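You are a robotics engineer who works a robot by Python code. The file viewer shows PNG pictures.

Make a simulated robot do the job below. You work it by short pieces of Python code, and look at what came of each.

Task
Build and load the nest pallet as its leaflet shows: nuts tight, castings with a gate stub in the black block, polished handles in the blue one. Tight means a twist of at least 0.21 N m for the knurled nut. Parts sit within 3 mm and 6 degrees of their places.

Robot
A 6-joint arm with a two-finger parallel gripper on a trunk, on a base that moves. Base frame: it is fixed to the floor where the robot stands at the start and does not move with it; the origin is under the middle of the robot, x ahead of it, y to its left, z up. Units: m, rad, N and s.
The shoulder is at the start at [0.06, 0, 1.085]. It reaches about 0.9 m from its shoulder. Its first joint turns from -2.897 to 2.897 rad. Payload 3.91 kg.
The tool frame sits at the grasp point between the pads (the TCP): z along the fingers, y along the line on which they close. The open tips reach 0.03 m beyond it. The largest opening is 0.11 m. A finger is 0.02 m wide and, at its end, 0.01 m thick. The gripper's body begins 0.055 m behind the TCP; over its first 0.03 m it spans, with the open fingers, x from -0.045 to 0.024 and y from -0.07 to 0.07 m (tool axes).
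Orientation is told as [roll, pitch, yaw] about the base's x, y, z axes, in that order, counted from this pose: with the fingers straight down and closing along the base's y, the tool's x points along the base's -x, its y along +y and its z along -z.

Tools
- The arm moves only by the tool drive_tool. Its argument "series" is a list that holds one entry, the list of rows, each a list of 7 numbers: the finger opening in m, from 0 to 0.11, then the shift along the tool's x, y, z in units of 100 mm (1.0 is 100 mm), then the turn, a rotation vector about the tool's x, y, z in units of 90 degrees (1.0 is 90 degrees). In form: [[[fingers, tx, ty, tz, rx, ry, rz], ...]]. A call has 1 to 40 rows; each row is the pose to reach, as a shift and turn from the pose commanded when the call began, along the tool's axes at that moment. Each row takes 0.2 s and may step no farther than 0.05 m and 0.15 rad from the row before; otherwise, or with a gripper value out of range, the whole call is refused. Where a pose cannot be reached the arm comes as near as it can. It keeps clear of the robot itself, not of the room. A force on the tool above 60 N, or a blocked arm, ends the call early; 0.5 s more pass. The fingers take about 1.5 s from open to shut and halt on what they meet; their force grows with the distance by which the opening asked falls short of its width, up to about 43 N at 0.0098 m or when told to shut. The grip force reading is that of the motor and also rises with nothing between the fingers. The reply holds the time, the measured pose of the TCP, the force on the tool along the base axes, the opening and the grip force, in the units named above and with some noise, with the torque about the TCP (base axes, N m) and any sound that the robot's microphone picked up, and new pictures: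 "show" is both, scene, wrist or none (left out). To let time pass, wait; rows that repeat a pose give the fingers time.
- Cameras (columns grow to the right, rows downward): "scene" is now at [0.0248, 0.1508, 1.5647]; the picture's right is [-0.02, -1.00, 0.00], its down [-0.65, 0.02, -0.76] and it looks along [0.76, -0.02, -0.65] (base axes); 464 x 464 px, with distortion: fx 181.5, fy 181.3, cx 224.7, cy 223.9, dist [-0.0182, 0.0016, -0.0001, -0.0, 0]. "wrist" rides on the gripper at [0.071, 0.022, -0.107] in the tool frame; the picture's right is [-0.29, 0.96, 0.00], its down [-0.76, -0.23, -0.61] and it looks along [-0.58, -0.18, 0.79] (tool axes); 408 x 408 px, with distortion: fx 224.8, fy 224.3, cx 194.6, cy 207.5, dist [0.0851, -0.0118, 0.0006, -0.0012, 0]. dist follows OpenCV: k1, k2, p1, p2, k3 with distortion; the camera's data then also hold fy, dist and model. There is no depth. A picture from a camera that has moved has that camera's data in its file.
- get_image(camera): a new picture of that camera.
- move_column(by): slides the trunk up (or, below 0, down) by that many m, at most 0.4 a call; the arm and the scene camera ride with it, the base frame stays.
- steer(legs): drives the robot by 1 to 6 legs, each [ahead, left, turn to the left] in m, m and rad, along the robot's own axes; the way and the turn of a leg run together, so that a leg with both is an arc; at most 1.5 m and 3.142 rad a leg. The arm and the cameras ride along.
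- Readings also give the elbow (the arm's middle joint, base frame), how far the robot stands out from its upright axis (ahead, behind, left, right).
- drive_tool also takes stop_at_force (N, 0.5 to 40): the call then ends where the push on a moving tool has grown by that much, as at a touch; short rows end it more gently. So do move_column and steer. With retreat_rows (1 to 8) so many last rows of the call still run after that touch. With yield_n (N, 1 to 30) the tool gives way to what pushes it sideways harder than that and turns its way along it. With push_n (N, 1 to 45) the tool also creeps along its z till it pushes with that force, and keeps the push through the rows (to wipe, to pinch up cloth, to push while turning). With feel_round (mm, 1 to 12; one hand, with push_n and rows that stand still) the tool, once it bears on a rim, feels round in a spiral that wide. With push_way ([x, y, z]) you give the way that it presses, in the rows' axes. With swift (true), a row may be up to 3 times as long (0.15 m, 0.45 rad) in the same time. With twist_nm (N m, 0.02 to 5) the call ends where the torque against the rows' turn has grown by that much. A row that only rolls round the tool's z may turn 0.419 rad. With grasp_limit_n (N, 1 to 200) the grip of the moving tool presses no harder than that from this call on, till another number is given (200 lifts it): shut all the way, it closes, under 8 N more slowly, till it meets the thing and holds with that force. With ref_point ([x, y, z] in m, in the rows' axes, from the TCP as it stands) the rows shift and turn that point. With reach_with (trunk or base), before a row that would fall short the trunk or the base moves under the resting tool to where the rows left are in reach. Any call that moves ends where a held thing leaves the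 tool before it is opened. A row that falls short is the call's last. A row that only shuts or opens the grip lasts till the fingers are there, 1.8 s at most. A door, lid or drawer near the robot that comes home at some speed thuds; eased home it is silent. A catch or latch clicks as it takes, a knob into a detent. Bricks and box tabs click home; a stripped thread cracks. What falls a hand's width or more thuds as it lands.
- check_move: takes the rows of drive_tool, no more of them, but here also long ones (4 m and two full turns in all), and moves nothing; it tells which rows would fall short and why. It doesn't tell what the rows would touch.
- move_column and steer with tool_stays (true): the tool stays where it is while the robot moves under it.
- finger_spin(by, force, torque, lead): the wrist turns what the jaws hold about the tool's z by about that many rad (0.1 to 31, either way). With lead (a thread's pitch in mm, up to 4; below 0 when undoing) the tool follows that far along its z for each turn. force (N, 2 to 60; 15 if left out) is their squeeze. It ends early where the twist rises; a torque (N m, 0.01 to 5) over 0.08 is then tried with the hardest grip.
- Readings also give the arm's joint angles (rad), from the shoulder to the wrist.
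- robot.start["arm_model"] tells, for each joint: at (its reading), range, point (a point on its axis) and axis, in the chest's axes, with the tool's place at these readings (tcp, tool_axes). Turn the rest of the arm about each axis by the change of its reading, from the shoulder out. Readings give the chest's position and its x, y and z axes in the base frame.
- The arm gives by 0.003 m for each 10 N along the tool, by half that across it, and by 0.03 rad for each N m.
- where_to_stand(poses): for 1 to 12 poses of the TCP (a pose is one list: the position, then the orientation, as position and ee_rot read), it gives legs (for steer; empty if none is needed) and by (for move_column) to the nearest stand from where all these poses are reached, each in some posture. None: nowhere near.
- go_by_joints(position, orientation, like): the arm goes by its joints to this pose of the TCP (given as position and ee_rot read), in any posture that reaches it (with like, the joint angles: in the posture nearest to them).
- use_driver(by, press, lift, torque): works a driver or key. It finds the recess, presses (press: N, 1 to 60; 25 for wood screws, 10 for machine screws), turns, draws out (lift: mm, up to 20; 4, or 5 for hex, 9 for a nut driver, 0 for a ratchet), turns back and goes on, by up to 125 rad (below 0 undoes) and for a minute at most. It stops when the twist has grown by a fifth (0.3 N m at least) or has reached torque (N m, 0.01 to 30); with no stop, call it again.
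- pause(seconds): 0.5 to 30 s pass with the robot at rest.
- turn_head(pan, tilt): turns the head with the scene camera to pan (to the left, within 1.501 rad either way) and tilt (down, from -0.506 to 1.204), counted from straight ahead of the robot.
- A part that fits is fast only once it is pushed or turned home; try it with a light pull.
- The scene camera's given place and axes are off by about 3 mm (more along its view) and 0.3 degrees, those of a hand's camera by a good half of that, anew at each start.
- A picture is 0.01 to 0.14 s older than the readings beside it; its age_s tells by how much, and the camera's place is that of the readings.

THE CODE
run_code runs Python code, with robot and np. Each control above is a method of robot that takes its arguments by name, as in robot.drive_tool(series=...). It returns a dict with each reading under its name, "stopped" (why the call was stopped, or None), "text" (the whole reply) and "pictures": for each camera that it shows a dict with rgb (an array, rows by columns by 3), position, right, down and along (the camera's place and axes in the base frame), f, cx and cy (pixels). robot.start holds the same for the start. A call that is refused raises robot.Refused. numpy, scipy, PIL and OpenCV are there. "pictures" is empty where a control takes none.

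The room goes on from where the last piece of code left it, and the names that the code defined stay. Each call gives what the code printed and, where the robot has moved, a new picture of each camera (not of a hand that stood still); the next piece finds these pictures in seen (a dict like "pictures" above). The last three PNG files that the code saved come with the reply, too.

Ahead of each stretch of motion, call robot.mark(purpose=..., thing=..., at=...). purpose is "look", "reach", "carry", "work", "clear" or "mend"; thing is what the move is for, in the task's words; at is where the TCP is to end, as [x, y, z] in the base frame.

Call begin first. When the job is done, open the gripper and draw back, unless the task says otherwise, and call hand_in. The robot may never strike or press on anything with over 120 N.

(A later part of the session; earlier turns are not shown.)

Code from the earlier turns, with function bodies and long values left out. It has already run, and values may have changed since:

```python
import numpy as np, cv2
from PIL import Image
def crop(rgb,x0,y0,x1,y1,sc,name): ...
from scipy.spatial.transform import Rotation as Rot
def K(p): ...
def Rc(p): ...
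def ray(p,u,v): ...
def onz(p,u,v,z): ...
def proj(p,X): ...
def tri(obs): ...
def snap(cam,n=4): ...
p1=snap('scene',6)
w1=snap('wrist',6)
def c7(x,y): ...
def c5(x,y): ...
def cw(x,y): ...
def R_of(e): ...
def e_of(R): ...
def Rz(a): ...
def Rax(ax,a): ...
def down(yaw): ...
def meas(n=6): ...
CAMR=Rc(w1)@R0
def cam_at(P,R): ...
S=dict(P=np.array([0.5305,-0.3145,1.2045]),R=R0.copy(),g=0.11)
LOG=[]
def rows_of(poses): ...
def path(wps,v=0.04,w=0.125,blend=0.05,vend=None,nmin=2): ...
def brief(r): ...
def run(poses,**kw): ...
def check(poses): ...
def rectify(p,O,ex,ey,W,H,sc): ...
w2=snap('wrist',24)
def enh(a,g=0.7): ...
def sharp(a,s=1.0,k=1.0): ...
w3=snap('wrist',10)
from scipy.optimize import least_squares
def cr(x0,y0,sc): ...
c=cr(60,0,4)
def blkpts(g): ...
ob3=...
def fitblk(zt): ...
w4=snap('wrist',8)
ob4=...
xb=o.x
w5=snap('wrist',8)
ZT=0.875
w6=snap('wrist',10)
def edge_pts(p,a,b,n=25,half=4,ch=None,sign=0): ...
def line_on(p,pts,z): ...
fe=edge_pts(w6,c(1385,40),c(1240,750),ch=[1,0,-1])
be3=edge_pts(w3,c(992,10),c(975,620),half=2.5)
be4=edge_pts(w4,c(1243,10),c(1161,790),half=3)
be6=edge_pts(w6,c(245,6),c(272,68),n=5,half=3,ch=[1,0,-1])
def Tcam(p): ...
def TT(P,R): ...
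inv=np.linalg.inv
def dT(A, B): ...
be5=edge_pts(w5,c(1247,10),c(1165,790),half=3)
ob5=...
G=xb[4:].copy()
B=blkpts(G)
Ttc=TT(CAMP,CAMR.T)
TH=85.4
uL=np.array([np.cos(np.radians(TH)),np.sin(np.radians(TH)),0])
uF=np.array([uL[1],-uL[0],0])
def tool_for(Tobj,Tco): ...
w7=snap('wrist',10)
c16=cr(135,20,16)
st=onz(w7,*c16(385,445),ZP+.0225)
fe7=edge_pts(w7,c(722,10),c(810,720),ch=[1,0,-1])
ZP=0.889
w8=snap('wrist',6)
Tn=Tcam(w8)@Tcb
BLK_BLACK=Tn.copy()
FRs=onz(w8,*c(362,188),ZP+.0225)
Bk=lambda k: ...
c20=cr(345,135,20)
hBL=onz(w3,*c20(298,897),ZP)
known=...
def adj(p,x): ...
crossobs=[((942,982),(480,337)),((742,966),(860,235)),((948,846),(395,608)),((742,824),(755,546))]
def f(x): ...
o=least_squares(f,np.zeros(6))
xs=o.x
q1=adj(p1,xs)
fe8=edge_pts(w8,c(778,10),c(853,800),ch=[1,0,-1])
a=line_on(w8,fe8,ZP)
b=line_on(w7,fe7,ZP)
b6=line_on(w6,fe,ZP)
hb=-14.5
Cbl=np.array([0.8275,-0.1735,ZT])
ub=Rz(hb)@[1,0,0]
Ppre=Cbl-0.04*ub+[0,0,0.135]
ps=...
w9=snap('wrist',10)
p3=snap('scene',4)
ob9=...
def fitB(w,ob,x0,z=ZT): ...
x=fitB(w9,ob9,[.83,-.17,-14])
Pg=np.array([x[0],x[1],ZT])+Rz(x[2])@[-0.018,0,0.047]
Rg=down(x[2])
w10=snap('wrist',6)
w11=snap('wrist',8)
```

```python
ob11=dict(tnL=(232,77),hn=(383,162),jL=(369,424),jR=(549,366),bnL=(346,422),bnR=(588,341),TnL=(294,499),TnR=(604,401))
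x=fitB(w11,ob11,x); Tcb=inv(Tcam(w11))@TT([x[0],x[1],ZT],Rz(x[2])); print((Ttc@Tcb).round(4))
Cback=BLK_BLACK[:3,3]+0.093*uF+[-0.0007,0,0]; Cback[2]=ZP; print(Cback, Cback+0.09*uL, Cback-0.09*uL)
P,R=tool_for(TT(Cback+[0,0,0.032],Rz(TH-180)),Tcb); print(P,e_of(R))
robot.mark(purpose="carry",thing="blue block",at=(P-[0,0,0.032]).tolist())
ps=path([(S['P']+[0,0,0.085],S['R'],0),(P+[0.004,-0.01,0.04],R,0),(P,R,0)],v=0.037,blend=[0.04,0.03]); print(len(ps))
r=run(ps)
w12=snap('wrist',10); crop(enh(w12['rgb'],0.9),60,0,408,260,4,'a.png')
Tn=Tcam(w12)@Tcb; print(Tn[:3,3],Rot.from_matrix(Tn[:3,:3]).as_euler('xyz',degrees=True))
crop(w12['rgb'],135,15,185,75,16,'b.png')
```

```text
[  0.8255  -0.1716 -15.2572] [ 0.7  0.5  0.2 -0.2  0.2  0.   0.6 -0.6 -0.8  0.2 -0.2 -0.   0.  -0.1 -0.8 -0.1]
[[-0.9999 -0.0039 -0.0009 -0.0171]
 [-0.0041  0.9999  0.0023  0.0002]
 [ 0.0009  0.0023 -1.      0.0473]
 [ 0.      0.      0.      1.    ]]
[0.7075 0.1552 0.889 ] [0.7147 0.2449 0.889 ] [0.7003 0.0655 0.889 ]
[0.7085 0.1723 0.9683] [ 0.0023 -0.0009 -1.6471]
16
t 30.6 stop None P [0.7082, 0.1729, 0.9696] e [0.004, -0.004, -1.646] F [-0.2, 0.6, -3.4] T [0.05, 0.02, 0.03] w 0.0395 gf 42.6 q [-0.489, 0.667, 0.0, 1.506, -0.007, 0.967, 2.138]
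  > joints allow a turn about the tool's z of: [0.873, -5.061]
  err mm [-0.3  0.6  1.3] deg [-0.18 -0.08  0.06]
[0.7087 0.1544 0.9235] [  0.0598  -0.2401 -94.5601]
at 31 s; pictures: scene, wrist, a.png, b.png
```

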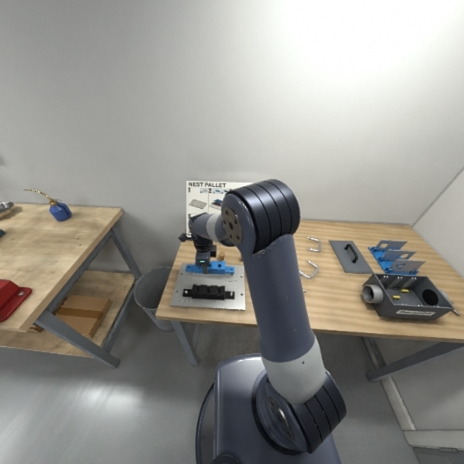

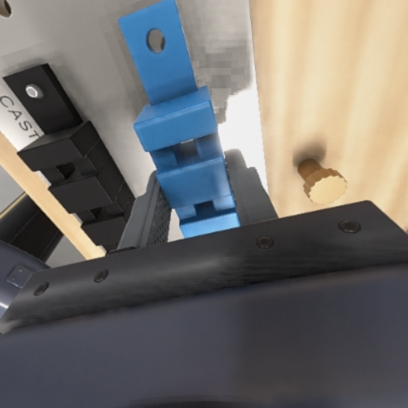

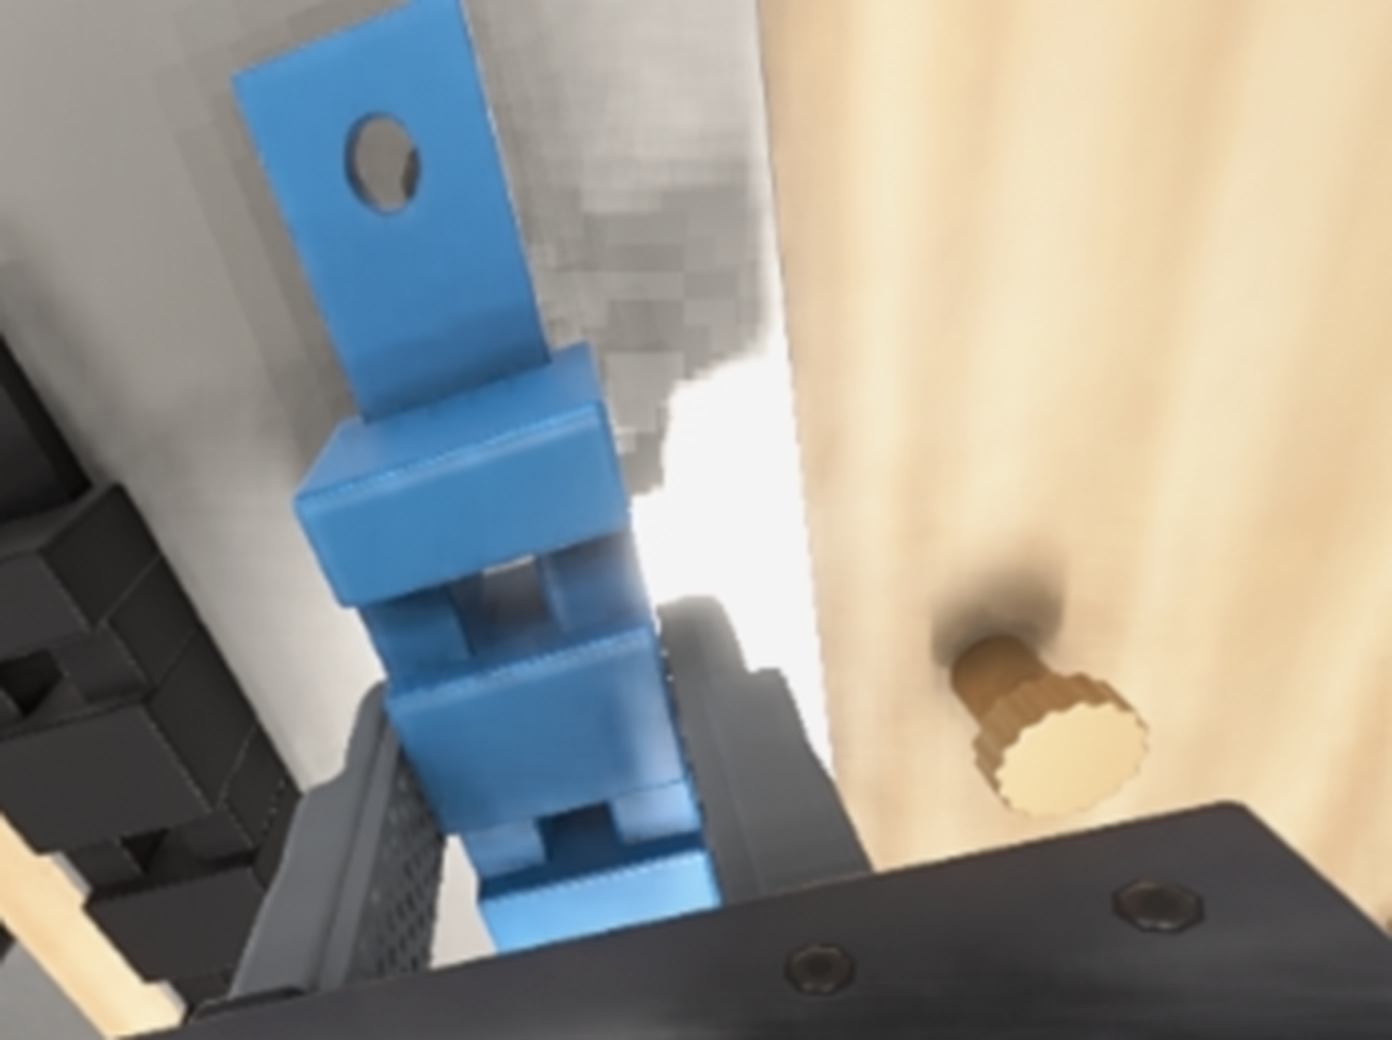

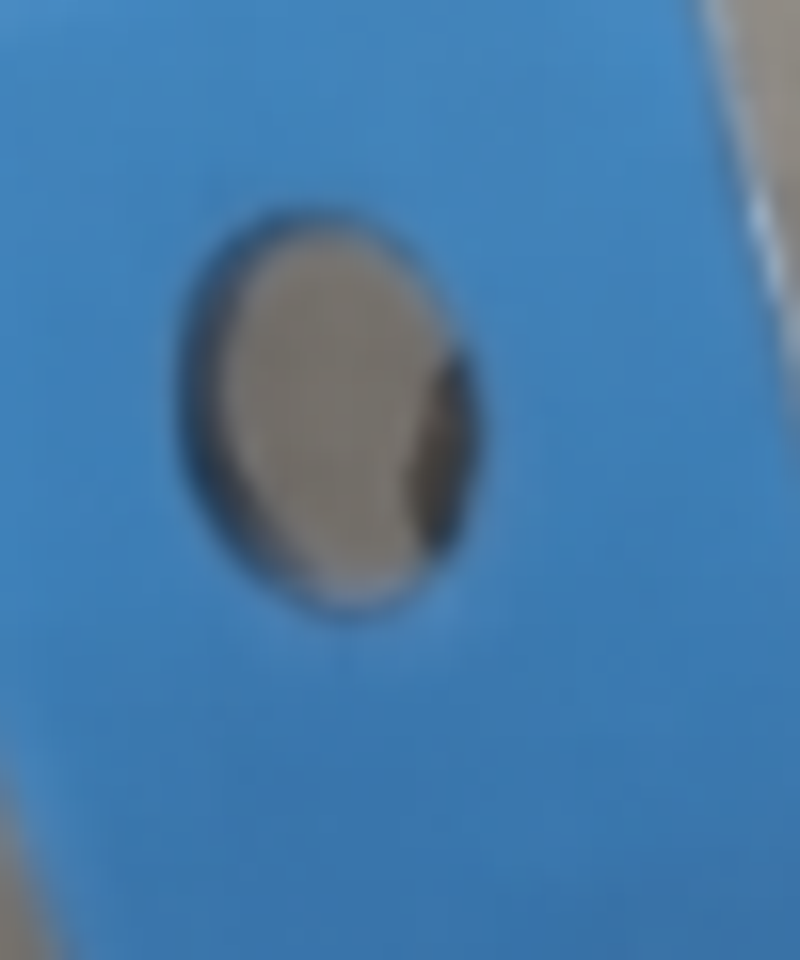

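```python
be12=edge_pts(w12,c(757,10),c(833,760),ch=[1,0,-1])
L12=line_on(w12,be12,ZP); print(L12)
for nm,w,e in(('3',w3,be3),('4',w4,be4),('5',w5,be5),('12',w12,be12),('f6',w6,fe),('f7',w7,fe7),('f8',w8,fe8)):
    L=line_on(w,e,ZP); print(nm,round(L[0]@uF[:2],4),round(L[1],2))
print('nut1',onz(w12,*c(1072,760),.9155))
c16=cr(135,15,16); print('stud left edge',onz(w12,*c16(408,480),ZP+.021),onz(w12,*c16(445,360),ZP+.021),'hole',(Tn@[-G[6],0,G[2],1])[:3],onz(w12,*c16(330,413),Tn[2,3]+G[2]))
crop(enh(w12['rgb'],.7),0,0,100,160,8,'a.png'); crop(enh(w12['rgb'][15:75,135:185],1.0),0,0,50,60,16,'b.png')
print('cam in cmd',S['R'].T@(w12['position']-S['P']))
```

```text
(array([0.7659, 0.1819]), np.float64(85.25396246546983), np.float64(0.07574448027958931))
3 0.7448 85.39
4 0.7439 85.37
5 0.7439 85.34
12 0.7489 85.25
f6 0.5474 85.43
f7 0.5479 85.58
f8 0.549 85.5
nut1 [0.8016 0.1029 0.9155]
stud left edge [0.7146 0.2417 0.91  ] [0.7174 0.2442 0.91  ] hole [0.7159 0.2441 0.9303] [0.7156 0.2441 0.9306]
cam in cmd [ 0.0714  0.0217 -0.1084]
at 31 s; pictures: a.png, b.png
```

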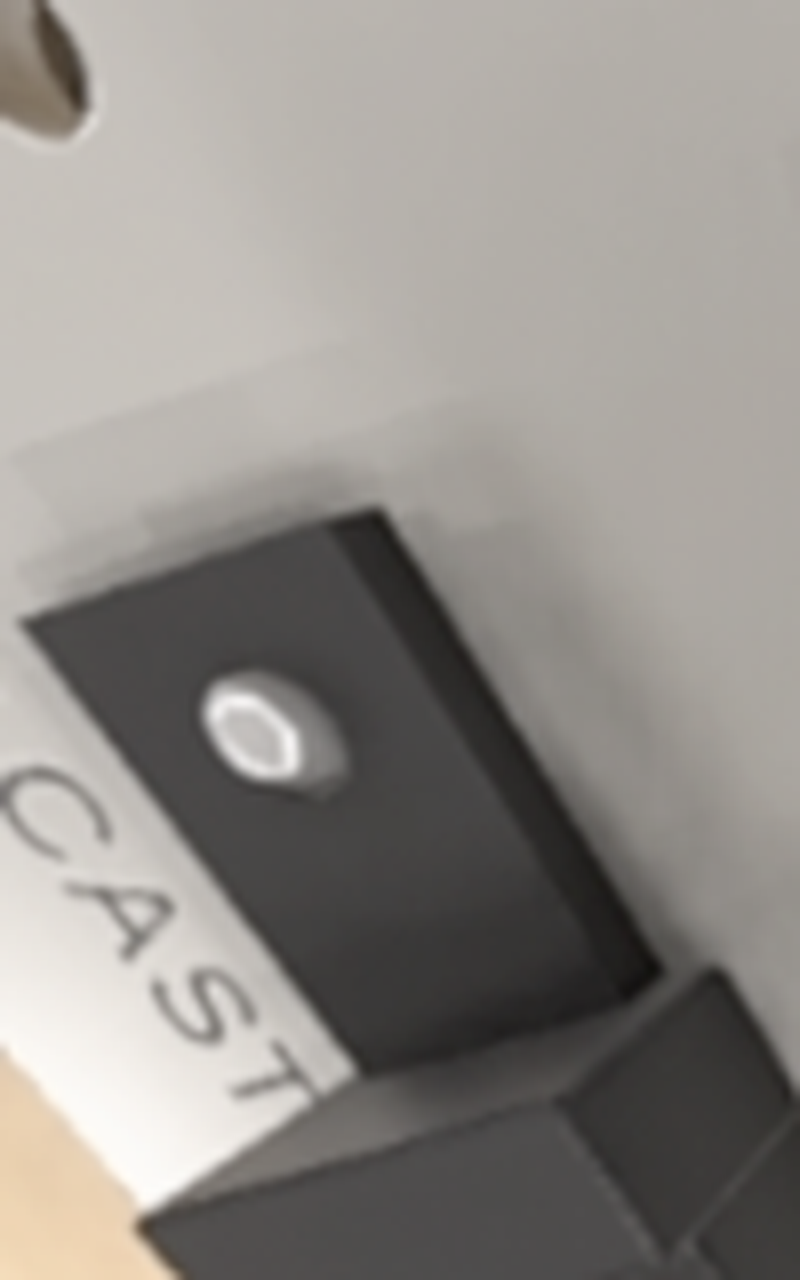

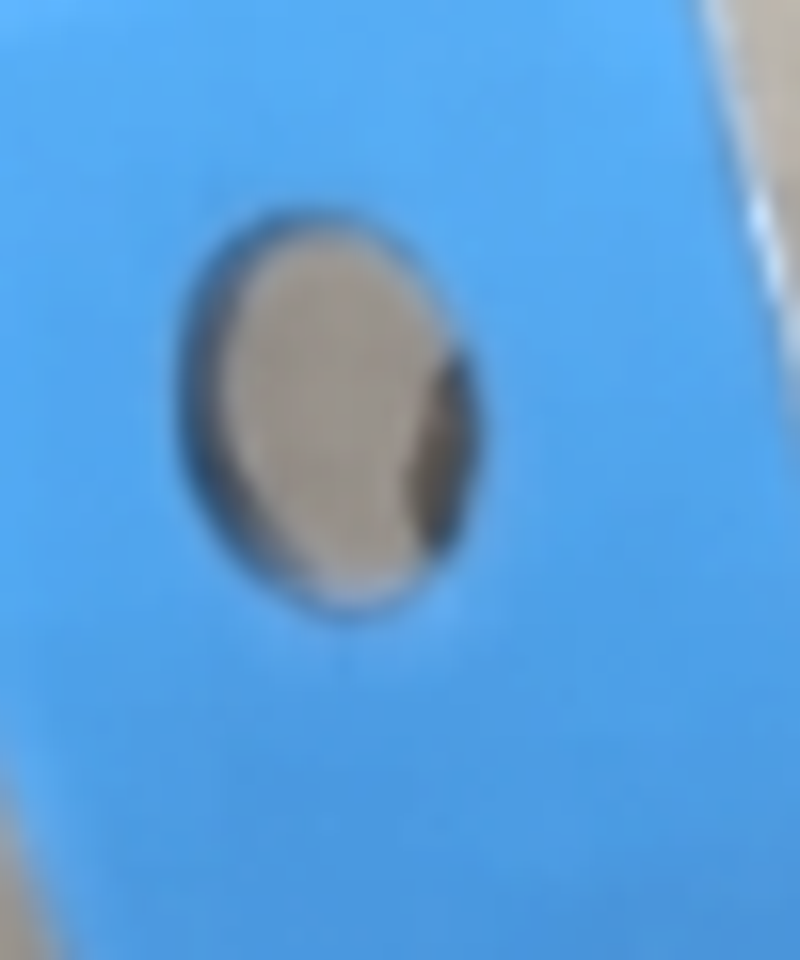

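```python
def FLc(X): return np.array([X@uF,X@uL,X[2]]).round(4)
c8=cr(0,0,8)
pin=onz(w12,*c8(251,733),ZP+.0135); print('FL pin',FLc(pin),'hole',FLc(onz(w12,*c16(330,413),Tn[2,3]+G[2])))
print('stud edge',FLc(onz(w12,*c16(408,480),ZP+.021)),FLc(onz(w12,*c16(445,360),ZP+.021)),FLc(onz(w12,*c16(430,555),ZP+.021)))
print('tab corners',FLc(onz(w12,*c8(20,622),ZP+.0075)),FLc(onz(w12,*c8(328,520),ZP+.0075)),FLc(onz(w12,*c8(380,506),ZP)))
print('w3 BL',FLc(onz(w3,*cr(345,135,20)(275,285),ZP)),'hBL',FLc(hBL),'w6 FL',FLc(onz(w6,*cr(305,165,20)(455,488),ZP+.0135)),'BR',FLc(onz(w6,*c(565,112),ZP+.006)),'w7 BR',FLc(onz(w7,*cr(10,72,20)(325,445),ZP+.0135)),'w7 FR',FLc(st),'w8 FR',FLc(FRs))
```

```text
FL pin [0.5995 0.2975 0.9025] hole [0.6937 0.3007 0.9306]
stud edge [0.6929 0.2982 0.91  ] [0.6955 0.3009 0.91  ] [0.6929 0.296  0.91  ]
tab corners [0.5838 0.3087 0.8965] [0.6127 0.3086 0.8965] [0.6132 0.3087 0.889 ]
w3 BL [0.6925 0.3007 0.889 ] hBL [0.686 0.34  0.889] w6 FL [0.5986 0.2998 0.9025] BR [0.6939 0.1209 0.895 ] w7 BR [0.6959 0.1221 0.9025] w7 FR [0.5999 0.122  0.9105] w8 FR [0.6014 0.1217 0.9115]
at 31 s; pictures: none, as the robot has not moved
```

```python
P=S['P']+0.0027*uF-0.0032*uL; R=Rz(-0.12)@S['R']
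ps=[(P-[0,0,d],R,0) for d in(.002,.006,.011,.016,.021,.026,.030,.033,.036,.038)]
r=run(ps,stop_at_force=8)
w13=snap('wrist',6); crop(enh(w13['rgb'],0.9),60,0,408,260,4,'a.png')
Tn=Tcam(w13)@Tcb; print(Tn[:3,3],FLc(Tn[:3,3]),Rot.from_matrix(Tn[:3,:3]).as_euler('xyz',degrees=True))
```

```text
t 33.1 stop stopped in row 10: the force on the tool changed by as much as was asked; the commanded pose now lies on the row's line, as far along as the tool got P [0.7107, 0.1691, 0.9363] e [0.001, -0.002, -1.642] F [1.1, 0.1, -1.3] T [0.01, -0.06, -0.1] w 0.0395 gf 42.7 q [-0.48, 0.728, 0.0, 1.525, -0.003, 0.888, 2.126]
  > joints allow a turn about the tool's z of: [0.873, -5.061]
  > stopped in row 10: the force on the tool changed by as much as was asked; the commanded pose now lies on the row's line, as far along as the tool got
[0.7099 0.1509 0.8895] [0.6955 0.2074 0.8895] [ -0.0652  -0.1106 -94.4775]
at 33 s; pictures: scene, wrist, a.png
```

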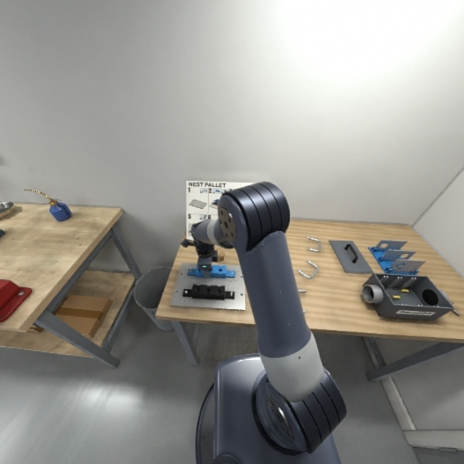

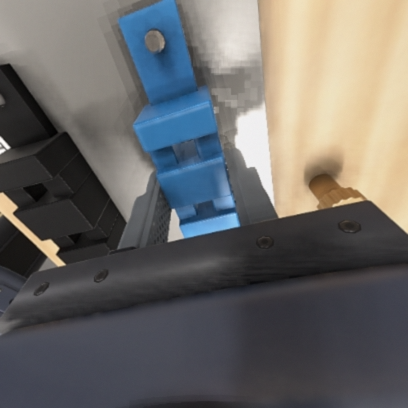

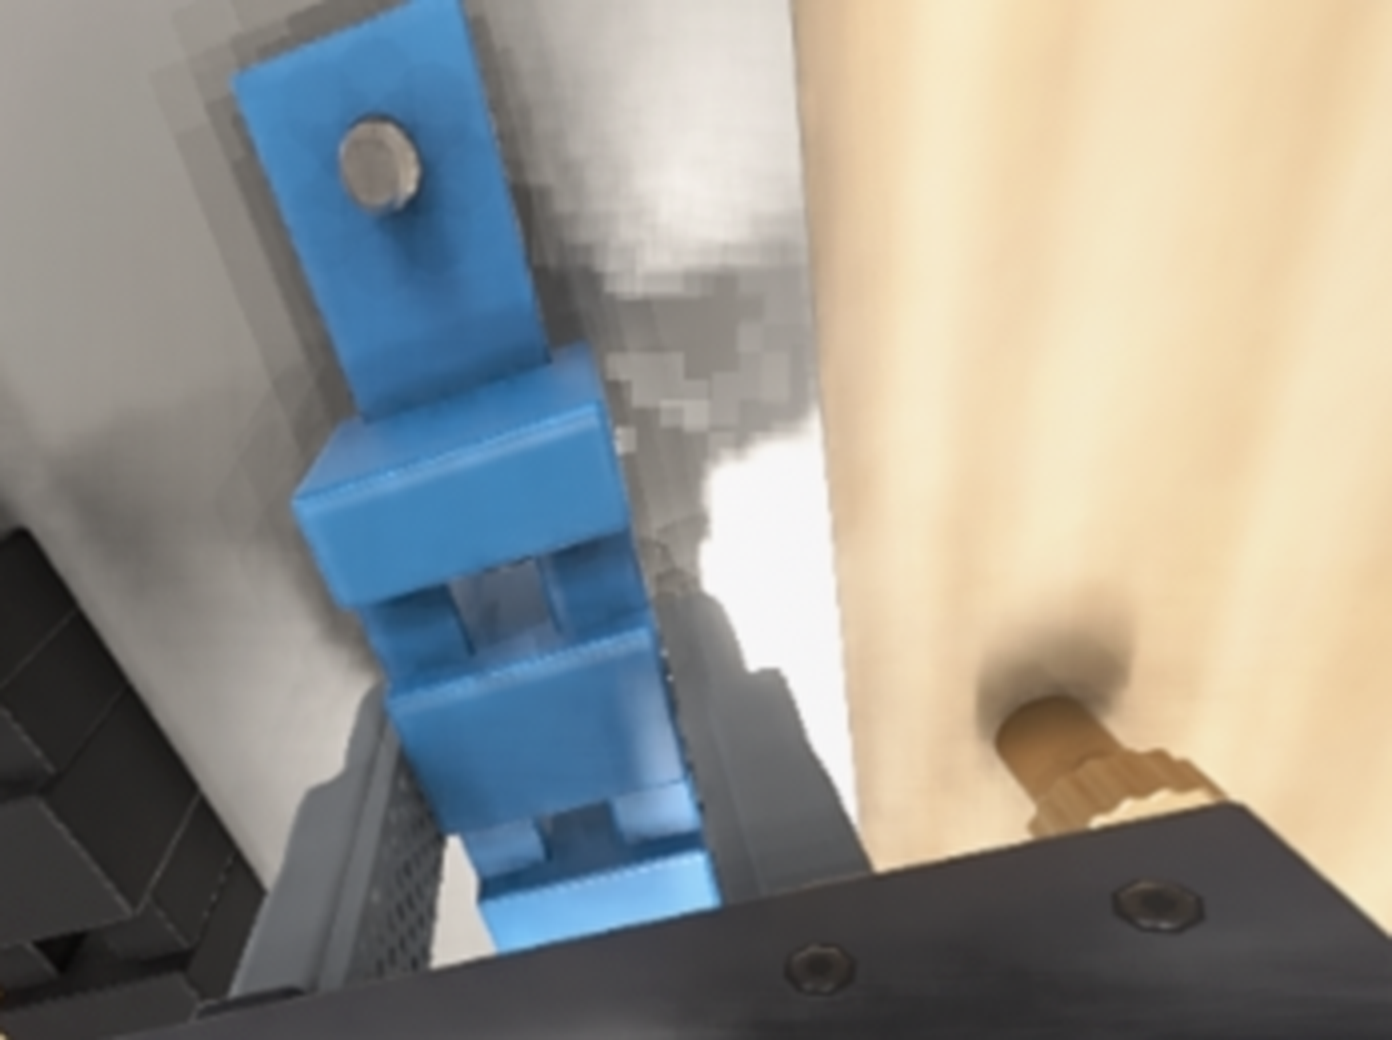

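```python
BLK_BLUE=Tn.copy()
def tiles(items,name,half=20,sc=10,g=0.8,cols=4):
    ims=[]
    for w,u,v in items:
        a=cv2.copyMakeBorder(w['rgb'],60,60,60,60,cv2.BORDER_CONSTANT)[int(v)-half+60:int(v)+half+60,int(u)-half+60:int(u)+half+60]
        ims.append(np.array(Image.fromarray(enh(a,g)).resize((2*half*sc,2*half*sc),Image.LANCZOS)))
    while len(ims)%cols: ims.append(ims[0]*0)
    Image.fromarray(np.vstack([np.hstack(ims[i:i+cols]) for i in range(0,len(ims),cols)])).save(name)
    def back(i,x,y):
        w,u,v=items[i]; x-=(i%cols)*2*half*sc; y-=(i//cols)*2*half*sc
        return (w,int(u)-half+(x+.5)/sc-.5,int(v)-half+(y+.5)/sc-.5)
    return back
def blob(w,u,v,tol=22,rad=45):
    """contour of the region like the colour at (u,v)"""
    I=cv2.GaussianBlur(w['rgb'],(0,0),.6); m=np.zeros((410,410),np.uint8)
    cv2.floodFill(I.copy(),m,(int(u),int(v)),0,(tol,)*3,(tol,)*3,4|cv2.FLOODFILL_FIXED_RANGE|cv2.FLOODFILL_MASK_ONLY|(1<<8))
    return m[1:-1,1:-1]
it=[(w3,258,25),(w6,120,134),(w12,327,190),(w1,395,177),(w13,154,41),(w8,152,46),(w6,201,28),(w12,32,91)]
bk=tiles(it,'a.png',half=32,sc=6)
```

```text
at 33 s; pictures: a.png
```

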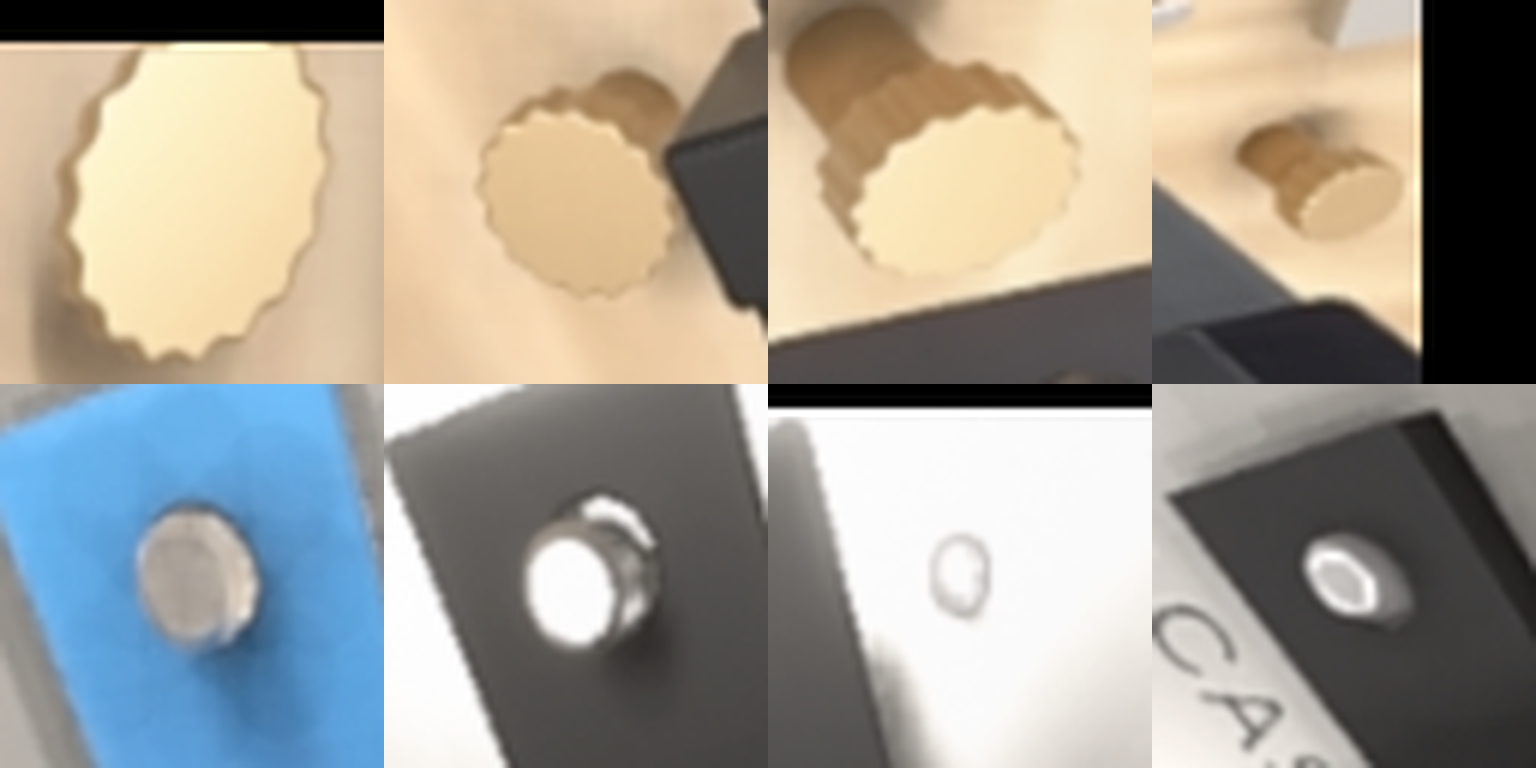

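```python
CAMP=np.array([0.0714,0.0215,-0.1071]); Ttc=TT(CAMP,CAMR.T)
def withT(w,T):
    q=dict(w); q['position']=T[:3,3].copy(); q['right'],q['down'],q['along']=T[:3,:3].T; return q
def se3(x): return TT(x[:3],Rot.from_rotvec(x[3:]).as_matrix())
def fix(w,m,d=None):   # m: mount error in tool axes about the camera; d: per picture noise in base axes
    Tt=Tcam(w)@inv(Ttc); T=Tt@TT(CAMP+m[:3],Rot.from_rotvec(m[3:]).as_matrix()@CAMR.T)
    if d is not None: T=TT(T[:3,3]+d[:3],Rot.from_rotvec(d[3:]).as_matrix()@T[:3,:3])
    return withT(w,T)
W=dict(w1=w1,w3=w3,w4=w4,w5=w5,w6=w6,w7=w7,w8=w8,w9=w9,w11=w11,w12=w12,w13=w13)
rim={'w3':[bk(0,*a)[1:] for a in[(68,235),(77,170),(100,115),(82,290),(110,333),(155,357),(205,356),(250,335),(290,290),(318,225),(329,160),(325,100)]],
'w6':[bk(1,*a)[1:] for a in[(478,190),(485,150),(503,125),(530,112),(562,108),(597,117),(630,137),(670,240),(665,268),(645,288),(617,298),(585,297),(550,288),(515,262),(490,230)]],
'w12':[bk(2,*a)[1:] for a in[(850,232),(858,203),(880,172),(910,142),(945,120),(985,107),(1020,105),(1052,115),(1073,135),(1081,163),(1073,195),(1050,225),(1020,250),(982,268),(945,277),(908,277),(878,270),(858,254)]]}
be13=edge_pts(w13,c(792,10),c(860,830),ch=[1,0,-1])
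edges=[('w3',be3,1),('w4',be4,1),('w5',be5,1),('w12',be12,1),('w13',be13,1),('w6',be6,1),('w6',fe,-1),('w7',fe7,-1),('w8',fe8,-1)]
c20a=cr(345,135,20);c20b=cr(305,165,20)
pobs=[('w3','BLt',c20a(555,465)),('w3','BLb',c20a(275,285)),('w13','BLt',bk(4,183,581)[1:]),('w8','FRt',bk(5,569,592)[1:]),('w7','FRt',cr(135,20,16)(385,445)),('w6','BRt',bk(6,958,572)[1:]),('w7','BRt',cr(10,72,20)(325,445)),('w12','FLt',bk(7,1340,578)[1:]),('w6','FLt',c20b(455,488)),('w6','FLb',c20b(340,368)),('w3','hBL',c20a(298,897))]
names=['m0','m1','m2','m3','m4','m5','zt','zp','px','py','th','pw','sl','sf','hs','hp','hl','hf','nx','ny','nz','nr','kx','ky','kt','bx','by','bt']+['G%d'%i for i in range(7)]
x0=[0]*6+[ZT,ZP,.662,.158,85.4,.099,.09,.047,.0225,.0135,.129,.04,.7964,.1062,.9155,.016,.8635,.2037,83,.826,-.173,-15]+list(G)
def model(x):
    v=dict(zip(names,x)); Rp=Rz(v['th']-90); O=np.array([v['px'],v['py'],v['zp']]); L,F=v['sl'],v['sf']
    loc=dict(BLt=(F,L,v['hs']),BLb=(F,L,0),FRt=(-F,-L,v['hs']),BRt=(F,-L,v['hp']),FLt=(-F,L,v['hp']),FLb=(-F,L,0),hBL=(v['hf'],v['hl'],0))
    return v,Rp,O,{k:O+Rp@a for k,a in loc.items()}
def res(x,show=False):
    v,Rp,O,PT=model(x); m=x[:6]; D=x[len(names):].reshape(-1,6); Q={k:fix(w,m,D[i]) for i,(k,w) in enumerate(W.items())}
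    Bm=blkpts(x[28:35]); r=[]
    for k,nm,uv in pobs: r.append((proj(Q[k],PT[nm])[0]-uv)/.5)
    for k,e,sg in edges: r.append([((onz(Q[k],*u,v['zp'])-O)@Rp[:,0]-sg*v['pw'])/.0004 for u in(e[1],e[len(e)//2],e[-2])])
    for k,pts in rim.items(): r.append([(np.linalg.norm(onz(Q[k],*u,v['nz'])[:2]-[v['nx'],v['ny']])-v['nr'])/.0005 for u in pts])
    for k,ob,t in(('w3',ob3,'k'),('w4',ob4,'k'),('w5',ob5,'k'),('w9',ob9,'b'),('w11',ob11,'b')):
        X=np.array([np.array([v[t+'x'],v[t+'y'],v['zt']])+Rz(v[t+'t'])@Bm[j] for j in ob]); r.append(((proj(Q[k],X)-np.array([c(*u) for u in ob.values()]))/(.7 if k not in('w5','w11') else 1.2)).ravel())
    for k,t in(('w5','k'),('w11','b')):
        Tt=Tcam(Q[k])@inv(TT(CAMP+m[:3],Rot.from_rotvec(m[3:]).as_matrix()@CAMR.T)); r.append([(inv(Tt)@[v[t+'x'],v[t+'y'],v['zt']+.025,1])[1]/.0004])
    r.append([(v['sl']-v['G6'])/.0002,(v['G4']-.02)/.0002])
    r.append(m[:3]/.002); r.append(m[3:]/.003); r.append((D[:,:3]/.0006).ravel()); r.append((D[:,3:]/.001).ravel())
    if show: print([np.round(a,1).tolist() for a in r[:len(pobs)+len(edges)]])
    return np.concatenate([np.ravel(a) for a in r])
o=least_squares(res,np.r_[x0,np.zeros(6*len(W))],x_scale='jac',max_nfev=12); res(o.x,True)
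sd=np.sqrt(np.diag(inv(o.jac.T@o.jac)))
print({k:(round(float(a),4),round(float(b),4)) for k,a,b in zip(names,o.x,sd)}); print((o.x[len(names):].reshape(-1,6)*1000).round(1)); print(o.cost*2,len(o.fun)-len(o.x))
```

```text
[[-0.5, 1.0], [-0.8, -0.1], [0.1, -0.1], [0.4, -0.4], [-0.5, 0.1], [1.2, -0.1], [-0.3, 0.1], [0.6, 0.0], [-0.0, 0.5], [-0.3, -0.5], [-0.0, -0.0], [0.4, -0.0, 0.4], [-0.2, -0.5, 0.3], [0.2, 0.0, 0.4], [0.7, 0.2, -0.6], [0.4, 0.1, -0.7], [0.1, -0.3, -0.3], [0.0, 0.2, 0.1], [0.2, 0.4, -0.2], [0.0, 0.0, -0.1]]
{'m0': (0.0011, 0.0005), 'm1': (-0.0015, 0.0004), 'm2': (-0.0001, 0.002), 'm3': (-0.002, 0.002), 'm4': (-0.0013, 0.0022), 'm5': (0.001, 0.0021), 'zt': (0.8776, 0.0024), 'zp': (0.8919, 0.0021), 'px': (0.663, 0.0003), 'py': (0.1569, 0.0003), 'th': (85.4263, 0.1348), 'pw': (0.0983, 0.0002), 'sl': (0.0888, 0.0003), 'sf': (0.0471, 0.0002), 'hs': (0.0226, 0.0008), 'hp': (0.0142, 0.0007), 'hl': (0.128, 0.0009), 'hf': (0.0403, 0.0006), 'nx': (0.7979, 0.0003), 'ny': (0.1068, 0.0004), 'nz': (0.9196, 0.0021), 'nr': (0.014, 0.0001), 'kx': (0.8642, 0.0004), 'ky': (0.2014, 0.0005), 'kt': (82.9693, 0.1732), 'bx': (0.8236, 0.0006), 'by': (-0.1726, 0.0005), 'bt': (-15.0928, 0.1893), 'G0': (0.1006, 0.0004), 'G1': (0.014, 0.0001), 'G2': (0.0077, 0.0009), 'G3': (0.062, 0.0003), 'G4': (0.0197, 0.0001), 'G5': (0.0365, 0.001), 'G6': (0.0889, 0.0003)}
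[[-0.   0.   0.   0.   0.  -0. ]
 [-0.1  0.   0.  -0.1  0.1 -0.5]
 [-0.  -0.2 -0.1  0.  -0.   0. ]
 [ 0.3 -0.1  0.3  0.1 -0.1  0.1]
 [ 0.3  1.   0.5  0.6 -0.2  0. ]
 [ 0.5 -0.3  0.3 -0.1 -0.2 -0.1]
 [-0.8 -0.4 -0.1 -0.1  0.3 -0. ]
 [-0.2  0.7 -0.3  0.6  0.3 -0.1]
 [ 0.2 -0.7  0.2 -0.3 -0.1  0.1]
 [-0.4 -0.1 -0.8 -0.1  0.1  0.2]
 [ 0.4  0.2  0.   0.  -0.2  0.2]]
87.11712854292978 177
at 33 s; pictures: none, as the robot has not moved
```

```python
xBA=o.x.copy(); M=xBA[:6].copy()
def toolcam(m): return withT(w1,TT(CAMP+m[:3],Rot.from_rotvec(m[3:]).as_matrix()@CAMR.T))
q=toolcam(M)
it=[]
for w,g in((w2,.1098),(w3,.0799),(w9,.0743),(w10,.054)):
    pts=proj(q,[[.01,g/2,.03],[.01,-g/2,.03],[-.01,-g/2,.03],[-.01,g/2,.03]]); print(pts.round(1).tolist())
    it+=[(w,pts[0][0],pts[0][1]+8),(w,pts[1][0],pts[1][1]+8)]
bk2=tiles(it,'a.png',half=20,sc=10,g=.6)
im=np.array(Image.open('a.png')); i=0
for w,g in((w2,.1098),(w3,.0799),(w9,.0743),(w10,.054)):
    for sg in(1,-1):
        _,u,v=it[i]
        for X in([.01,sg*g/2,.03],[-.01,sg*g/2,.03],[.01,sg*(g/2+.01),.03]):
            a=proj(q,X)[0]; cv2.circle(im,(int((a[0]-int(u)+20+.5)*10+(i%4)*400),int((a[1]-int(v)+20+.5)*10+(i//4)*400)),4,(255,0,0),-1)
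        i+=1
Image.fromarray(im).save('a.png')
```

```text
[[278.7, 135.3], [117.3, 181.0], [130.6, 203.0], [280.6, 164.0]]
[[253.7, 142.6], [137.1, 175.6], [149.1, 198.3], [257.6, 170.1]]
[[249.2, 143.9], [140.8, 174.5], [152.6, 197.4], [253.4, 171.2]]
[[233.1, 148.6], [154.6, 170.8], [165.5, 194.1], [238.5, 175.1]]
at 33 s; pictures: a.png
```

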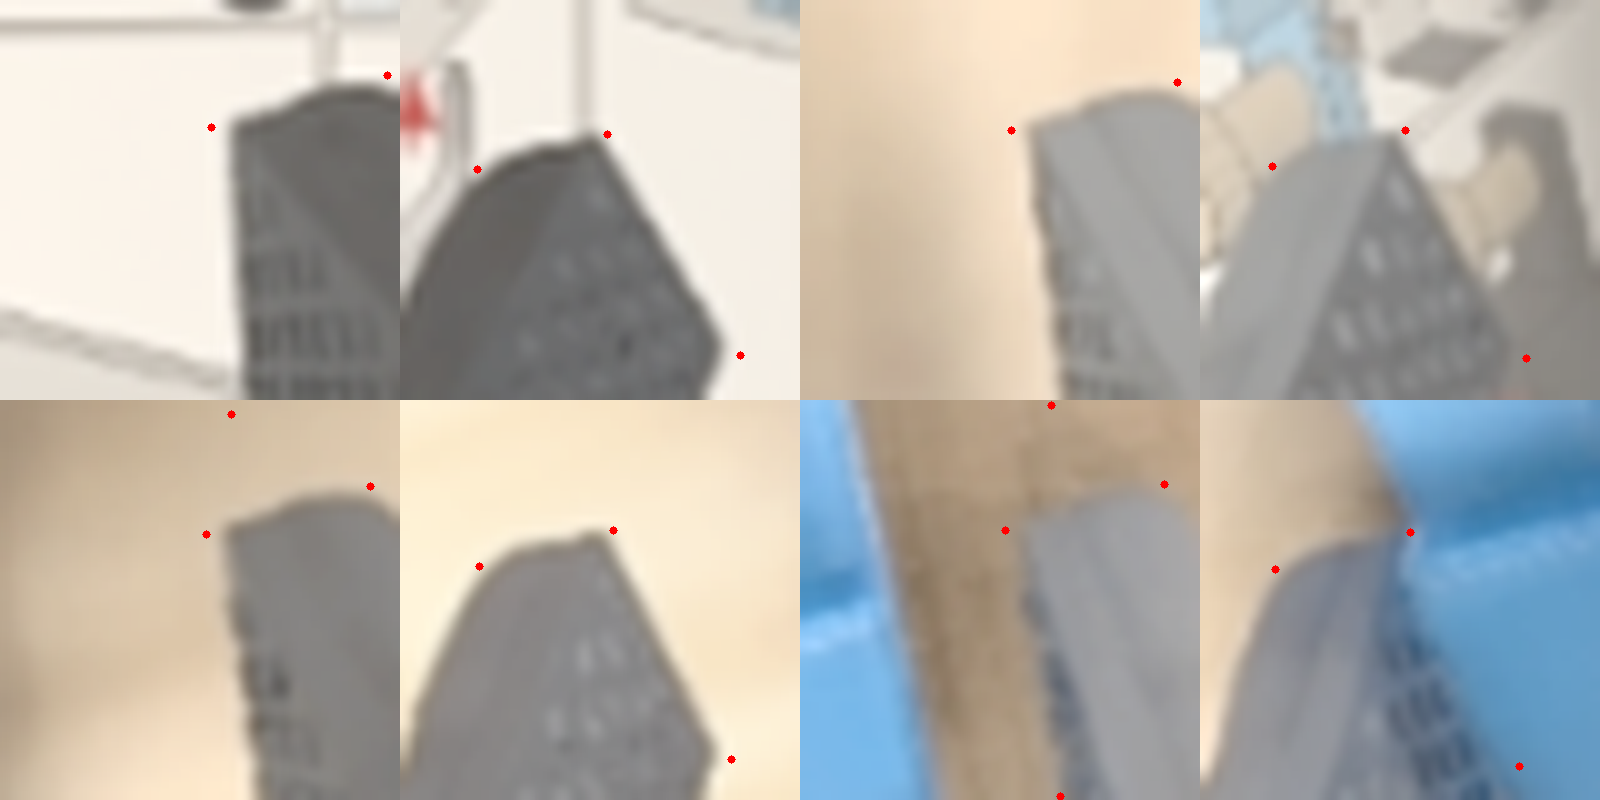

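```python
V,Rp,O,PT=model(xBA); ZT=V['zt']; ZP=V['zp']; G=xBA[28:35]; B=blkpts(G); TH=V['th']; uF,uL=Rp[:,0],Rp[:,1]; print(PT)
TtcT=TT(CAMP+M[:3],Rot.from_rotvec(M[3:]).as_matrix()@CAMR.T); QT=toolcam(M)
def wsnap(n=8): return fix(snap('wrist',n),M)
def toolT(w): return Tcam(w)@inv(TtcT)
def intool(w): q=dict(QT); q['rgb']=w['rgb']; return q
def camerr(w): print('  cam-derived tool vs cmd',dT(TT(S['P'],S['R']),toolT(w)))
robot.mark(purpose="clear",thing="blue block",at=(S['P']+[0,0,0.05]).tolist())
r=run([(S['P'],S['R'],0.056)])
N1=np.array([V['nx'],V['ny'],V['nz']]); Pg=N1+[0,0,0.020]; Rg=down(-55)
robot.mark(purpose="reach",thing="knurled nut",at=Pg.tolist())
ps=path([(S['P']+[0,0,0.05],S['R'],0.056),(Pg+[0,0,0.045],Rg,0.048),(Pg,Rg,0.044)],v=0.035,blend=0.022); print(len(ps))
r=run(ps)
w14=wsnap(); camerr(w14); crop(enh(w14['rgb'],.8),120,90,280,230,8,'a.png')
print(proj(w14,N1))
```

```text
{'BLt': array([0.717 , 0.2417, 0.9145]), 'BLb': array([0.717 , 0.2417, 0.8919]), 'FRt': array([0.609 , 0.0721, 0.9145]), 'BRt': array([0.7028, 0.0646, 0.9061]), 'FLt': array([0.6232, 0.2492, 0.9061]), 'FLb': array([0.6232, 0.2492, 0.8919]), 'hBL': array([0.7134, 0.2813, 0.8919])}
t 33.8 stop None P [0.7102, 0.169, 0.9365] e [0.002, -0.004, -1.654] F [0.5, -0.5, -0.7] T [-0.02, 0.01, 0.01] w 0.0554 gf 0.1 q [-0.48, 0.726, 0.0, 1.525, -0.003, 0.888, 2.135]
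  > mean force: [0.66, -0.25, -0.17]
  > joints allow a turn about the tool's z of: [0.873, -5.061]
  err mm [-0.5 -0.1  0.2] deg [-0.12 -0.05 -0.69]
10
t 36.2 stop None P [0.7974, 0.1062, 0.9397] e [0.0, -0.003, -0.971] F [-0.4, -0.1, 0.4] T [0.01, -0.02, -0.03] w 0.0439 gf 0.2 q [-0.295, 0.841, 0.0, 1.293, -0.002, 1.004, 1.267]
  > joints allow a turn about the tool's z of: [1.745, -4.189]
  err mm [-0.5 -0.6  0.1] deg [-0.14 -0.1  -0.63]
  cam-derived tool vs cmd (array([ 0.4 , -1.71, -0.53]), array([-0.21, -0.07, -0.64]))
[[197.2945 178.4927]]
at 36 s; pictures: scene, wrist, a.png
```

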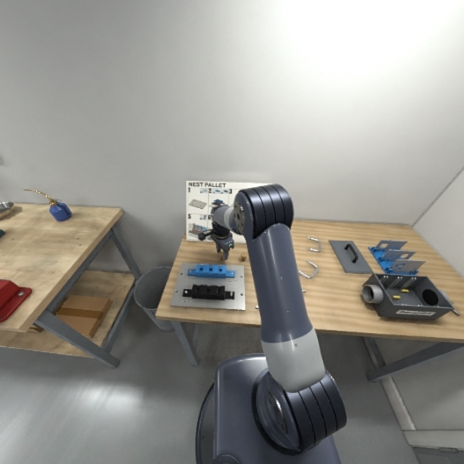

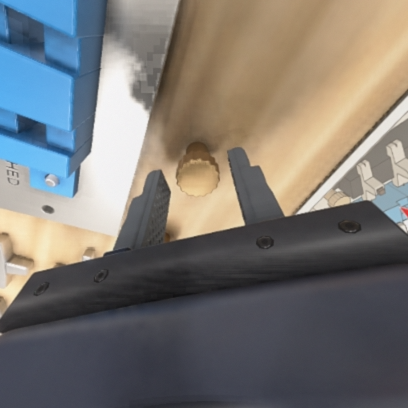

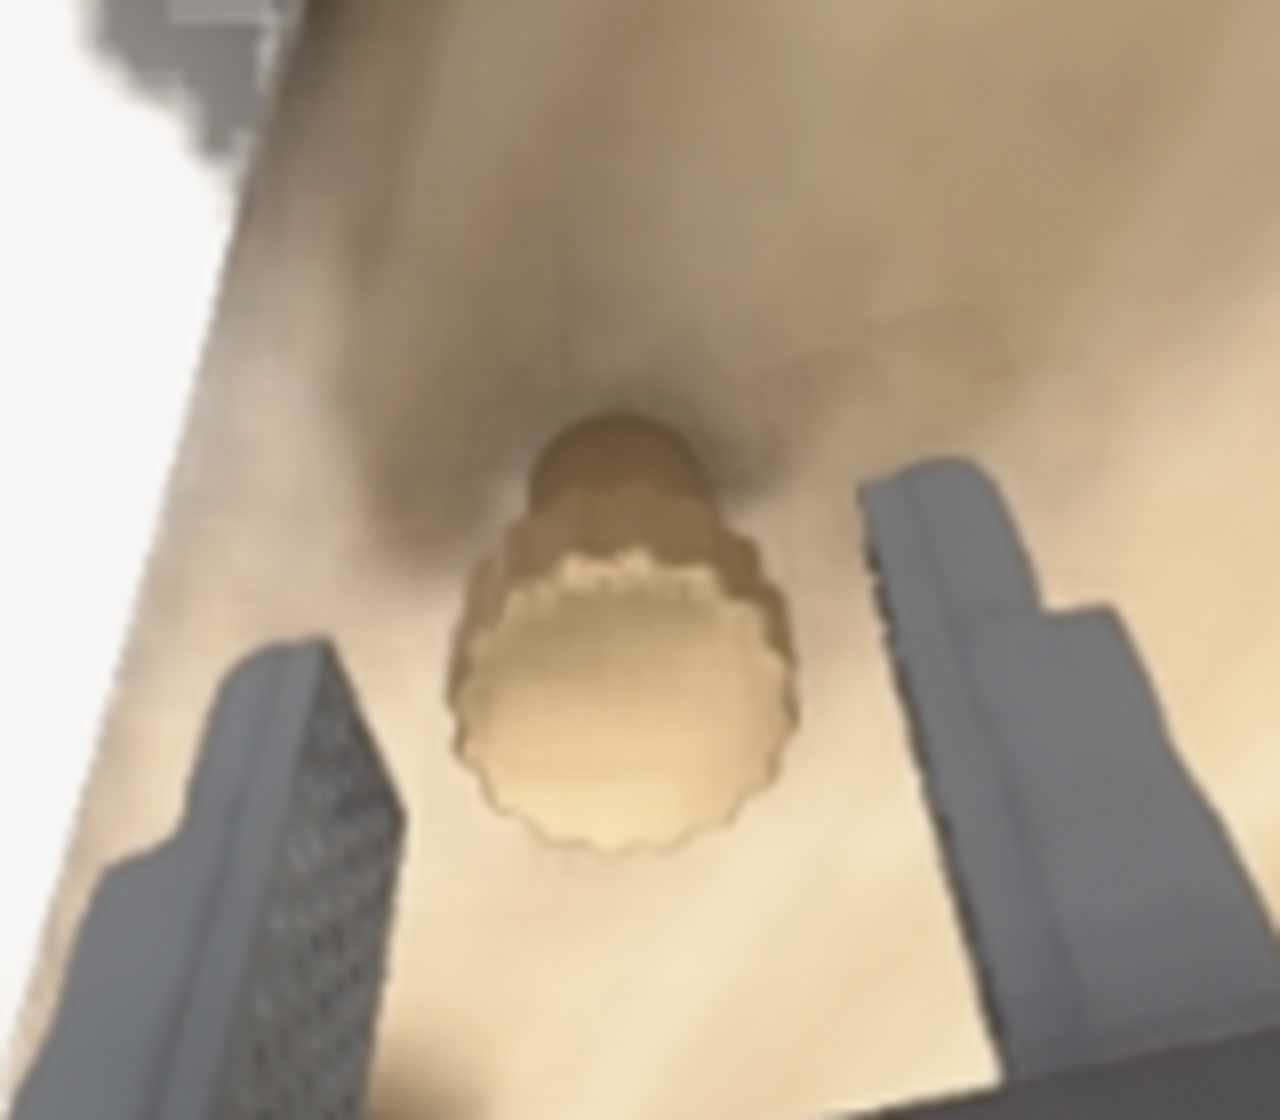

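```python
S['R']=Rz(-0.6)@S['R']; S['P']=S['P']+[0,-0.001,0]
def run(poses,**kw):
    P0=S['P'].copy()
    r=robot.drive_tool(series=[rows_of(poses)],**kw); LOG.append(r); brief(r)
    P,R,g=poses[-1]; S['g']=g; Pm=np.array(r['position']); Rm=R_of(r['ee_rot'])
    if 'yield_n' in kw or 'feel_round' in kw: S['P']=Pm; S['R']=Rm
    elif r['stopped'] and 'row' in r['stopped']:
        import re; i=int(re.search(r'row (\d+)',r['stopped']).group(1))-1
        a=poses[i-1][0] if i else P0; b=poses[i][0]; d=(b-a)/max(np.linalg.norm(b-a),1e-9)
        S['P']=a+d*((Pm-a)@d); S['R']=poses[i][1]; S['g']=poses[i][2]
    else: S['P']=np.array(P); S['R']=R
    print('  err mm',((Pm-S['P'])*1000).round(1),'deg',np.degrees(Rot.from_matrix(Rm@S['R'].T).as_rotvec()).round(2))
    return r
def circfit(q,pts,z,rr=None):
    def f(x): return [np.linalg.norm(onz(q,*u,z if rr is None else x[2])[:2]-x[:2])-(x[2] if rr is None else rr) for u in pts]
    m=np.mean([onz(q,*u,z) for u in pts],0); o=least_squares(f,[m[0],m[1],.01 if rr is None else z]); return o.x,np.std(o.fun)
c8n=cr(120,90,8)
pts=[c8n(*a) for a in[(457,745),(470,645),(503,603),(565,565),(635,553),(710,570),(755,603),(785,655),(798,715),(778,775),(735,820),(675,848),(612,857),(548,845),(492,803)]]
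print(circfit(QT,pts,.02),circfit(QT,pts,.02,.014),circfit(w14,pts,N1[2]))
```

```text
(array([0.001 , 0.0007, 0.014 ]), np.float64(0.00016213986580707683)) (array([0.001 , 0.0007, 0.0201]), np.float64(0.00016224901435215843)) (array([0.7982, 0.1066, 0.0139]), np.float64(0.00016498299603635177))
at 36 s; pictures: none, as the robot has not moved
```

```python
P=S['P']+S['R']@[0.0009,0.0005,0]
r=run([(P,S['R'],0.036),(P,S['R'],0.0),(P,S['R'],0.0)])
w15=wsnap(); camerr(w15)
NH=V['nz']-ZT; print('nut height',NH)
Ph=PT['BLt']+[0,0,NH+0.020+0.007]; Rh=down(-20)
robot.mark(purpose="carry",thing="knurled nut",at=(Ph-[0,0,0.01]).tolist())
ps=path([(S['P']+[0,0,0.075],S['R'],0),(Ph+[0,0,0.028],Rh,0),(Ph,Rh,0)],v=0.035,blend=0.025); print(len(ps))
r=run(ps)
w16=wsnap(); camerr(w16); crop(enh(w16['rgb'],.8),120,90,280,230,8,'a.png'); crop(enh(w15['rgb'],.8),120,90,280,230,8,'b.png')
print(proj(w16,[PT['BLt'],PT['BLb']+[0,0,G[2]]]))
```

```text
t 37.1 stop None P [0.7973, 0.1067, 0.9401] e [-0.002, -0.003, -0.971] F [1.2, 0.3, 1.0] T [-0.04, 0.01, -0.02] w 0.027 gf 43.7 q [-0.297, 0.843, 0.0, 1.292, -0.005, 1.007, 1.269]
  > mean force: [0.07, -0.48, 0.46]
  > joints allow a turn about the tool's z of: [1.745, -4.189]
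  err mm [-0.5 -0.2  0.5] deg [-0.21 -0.   -0.03]
  cam-derived tool vs cmd (array([ 0.29, -0.85, -1.18]), array([-0.28,  0.02, -0.  ]))
nut height 0.0419783605712869
10
t 39.5 stop None P [0.7153, 0.2419, 0.9832] e [0.006, -0.003, -0.347] F [-0.7, 0.0, -0.3] T [0.04, 0.01, 0.02] w 0.027 gf 43.2 q [-0.602, 0.733, 0.0, 1.332, 0.002, 1.07, 0.948]
  > joints allow a turn about the tool's z of: [1.92, -3.84]
  err mm [-1.7  0.2 -0.3] deg [ 0.26 -0.28  0.12]
  cam-derived tool vs cmd (array([-1.22, -0.5 ,  0.75]), array([ 0.24, -0.25,  0.08]))
[[197.2417 150.2437]
 [196.9357 143.2548]]
at 40 s; pictures: scene, wrist, a.png, b.png
```

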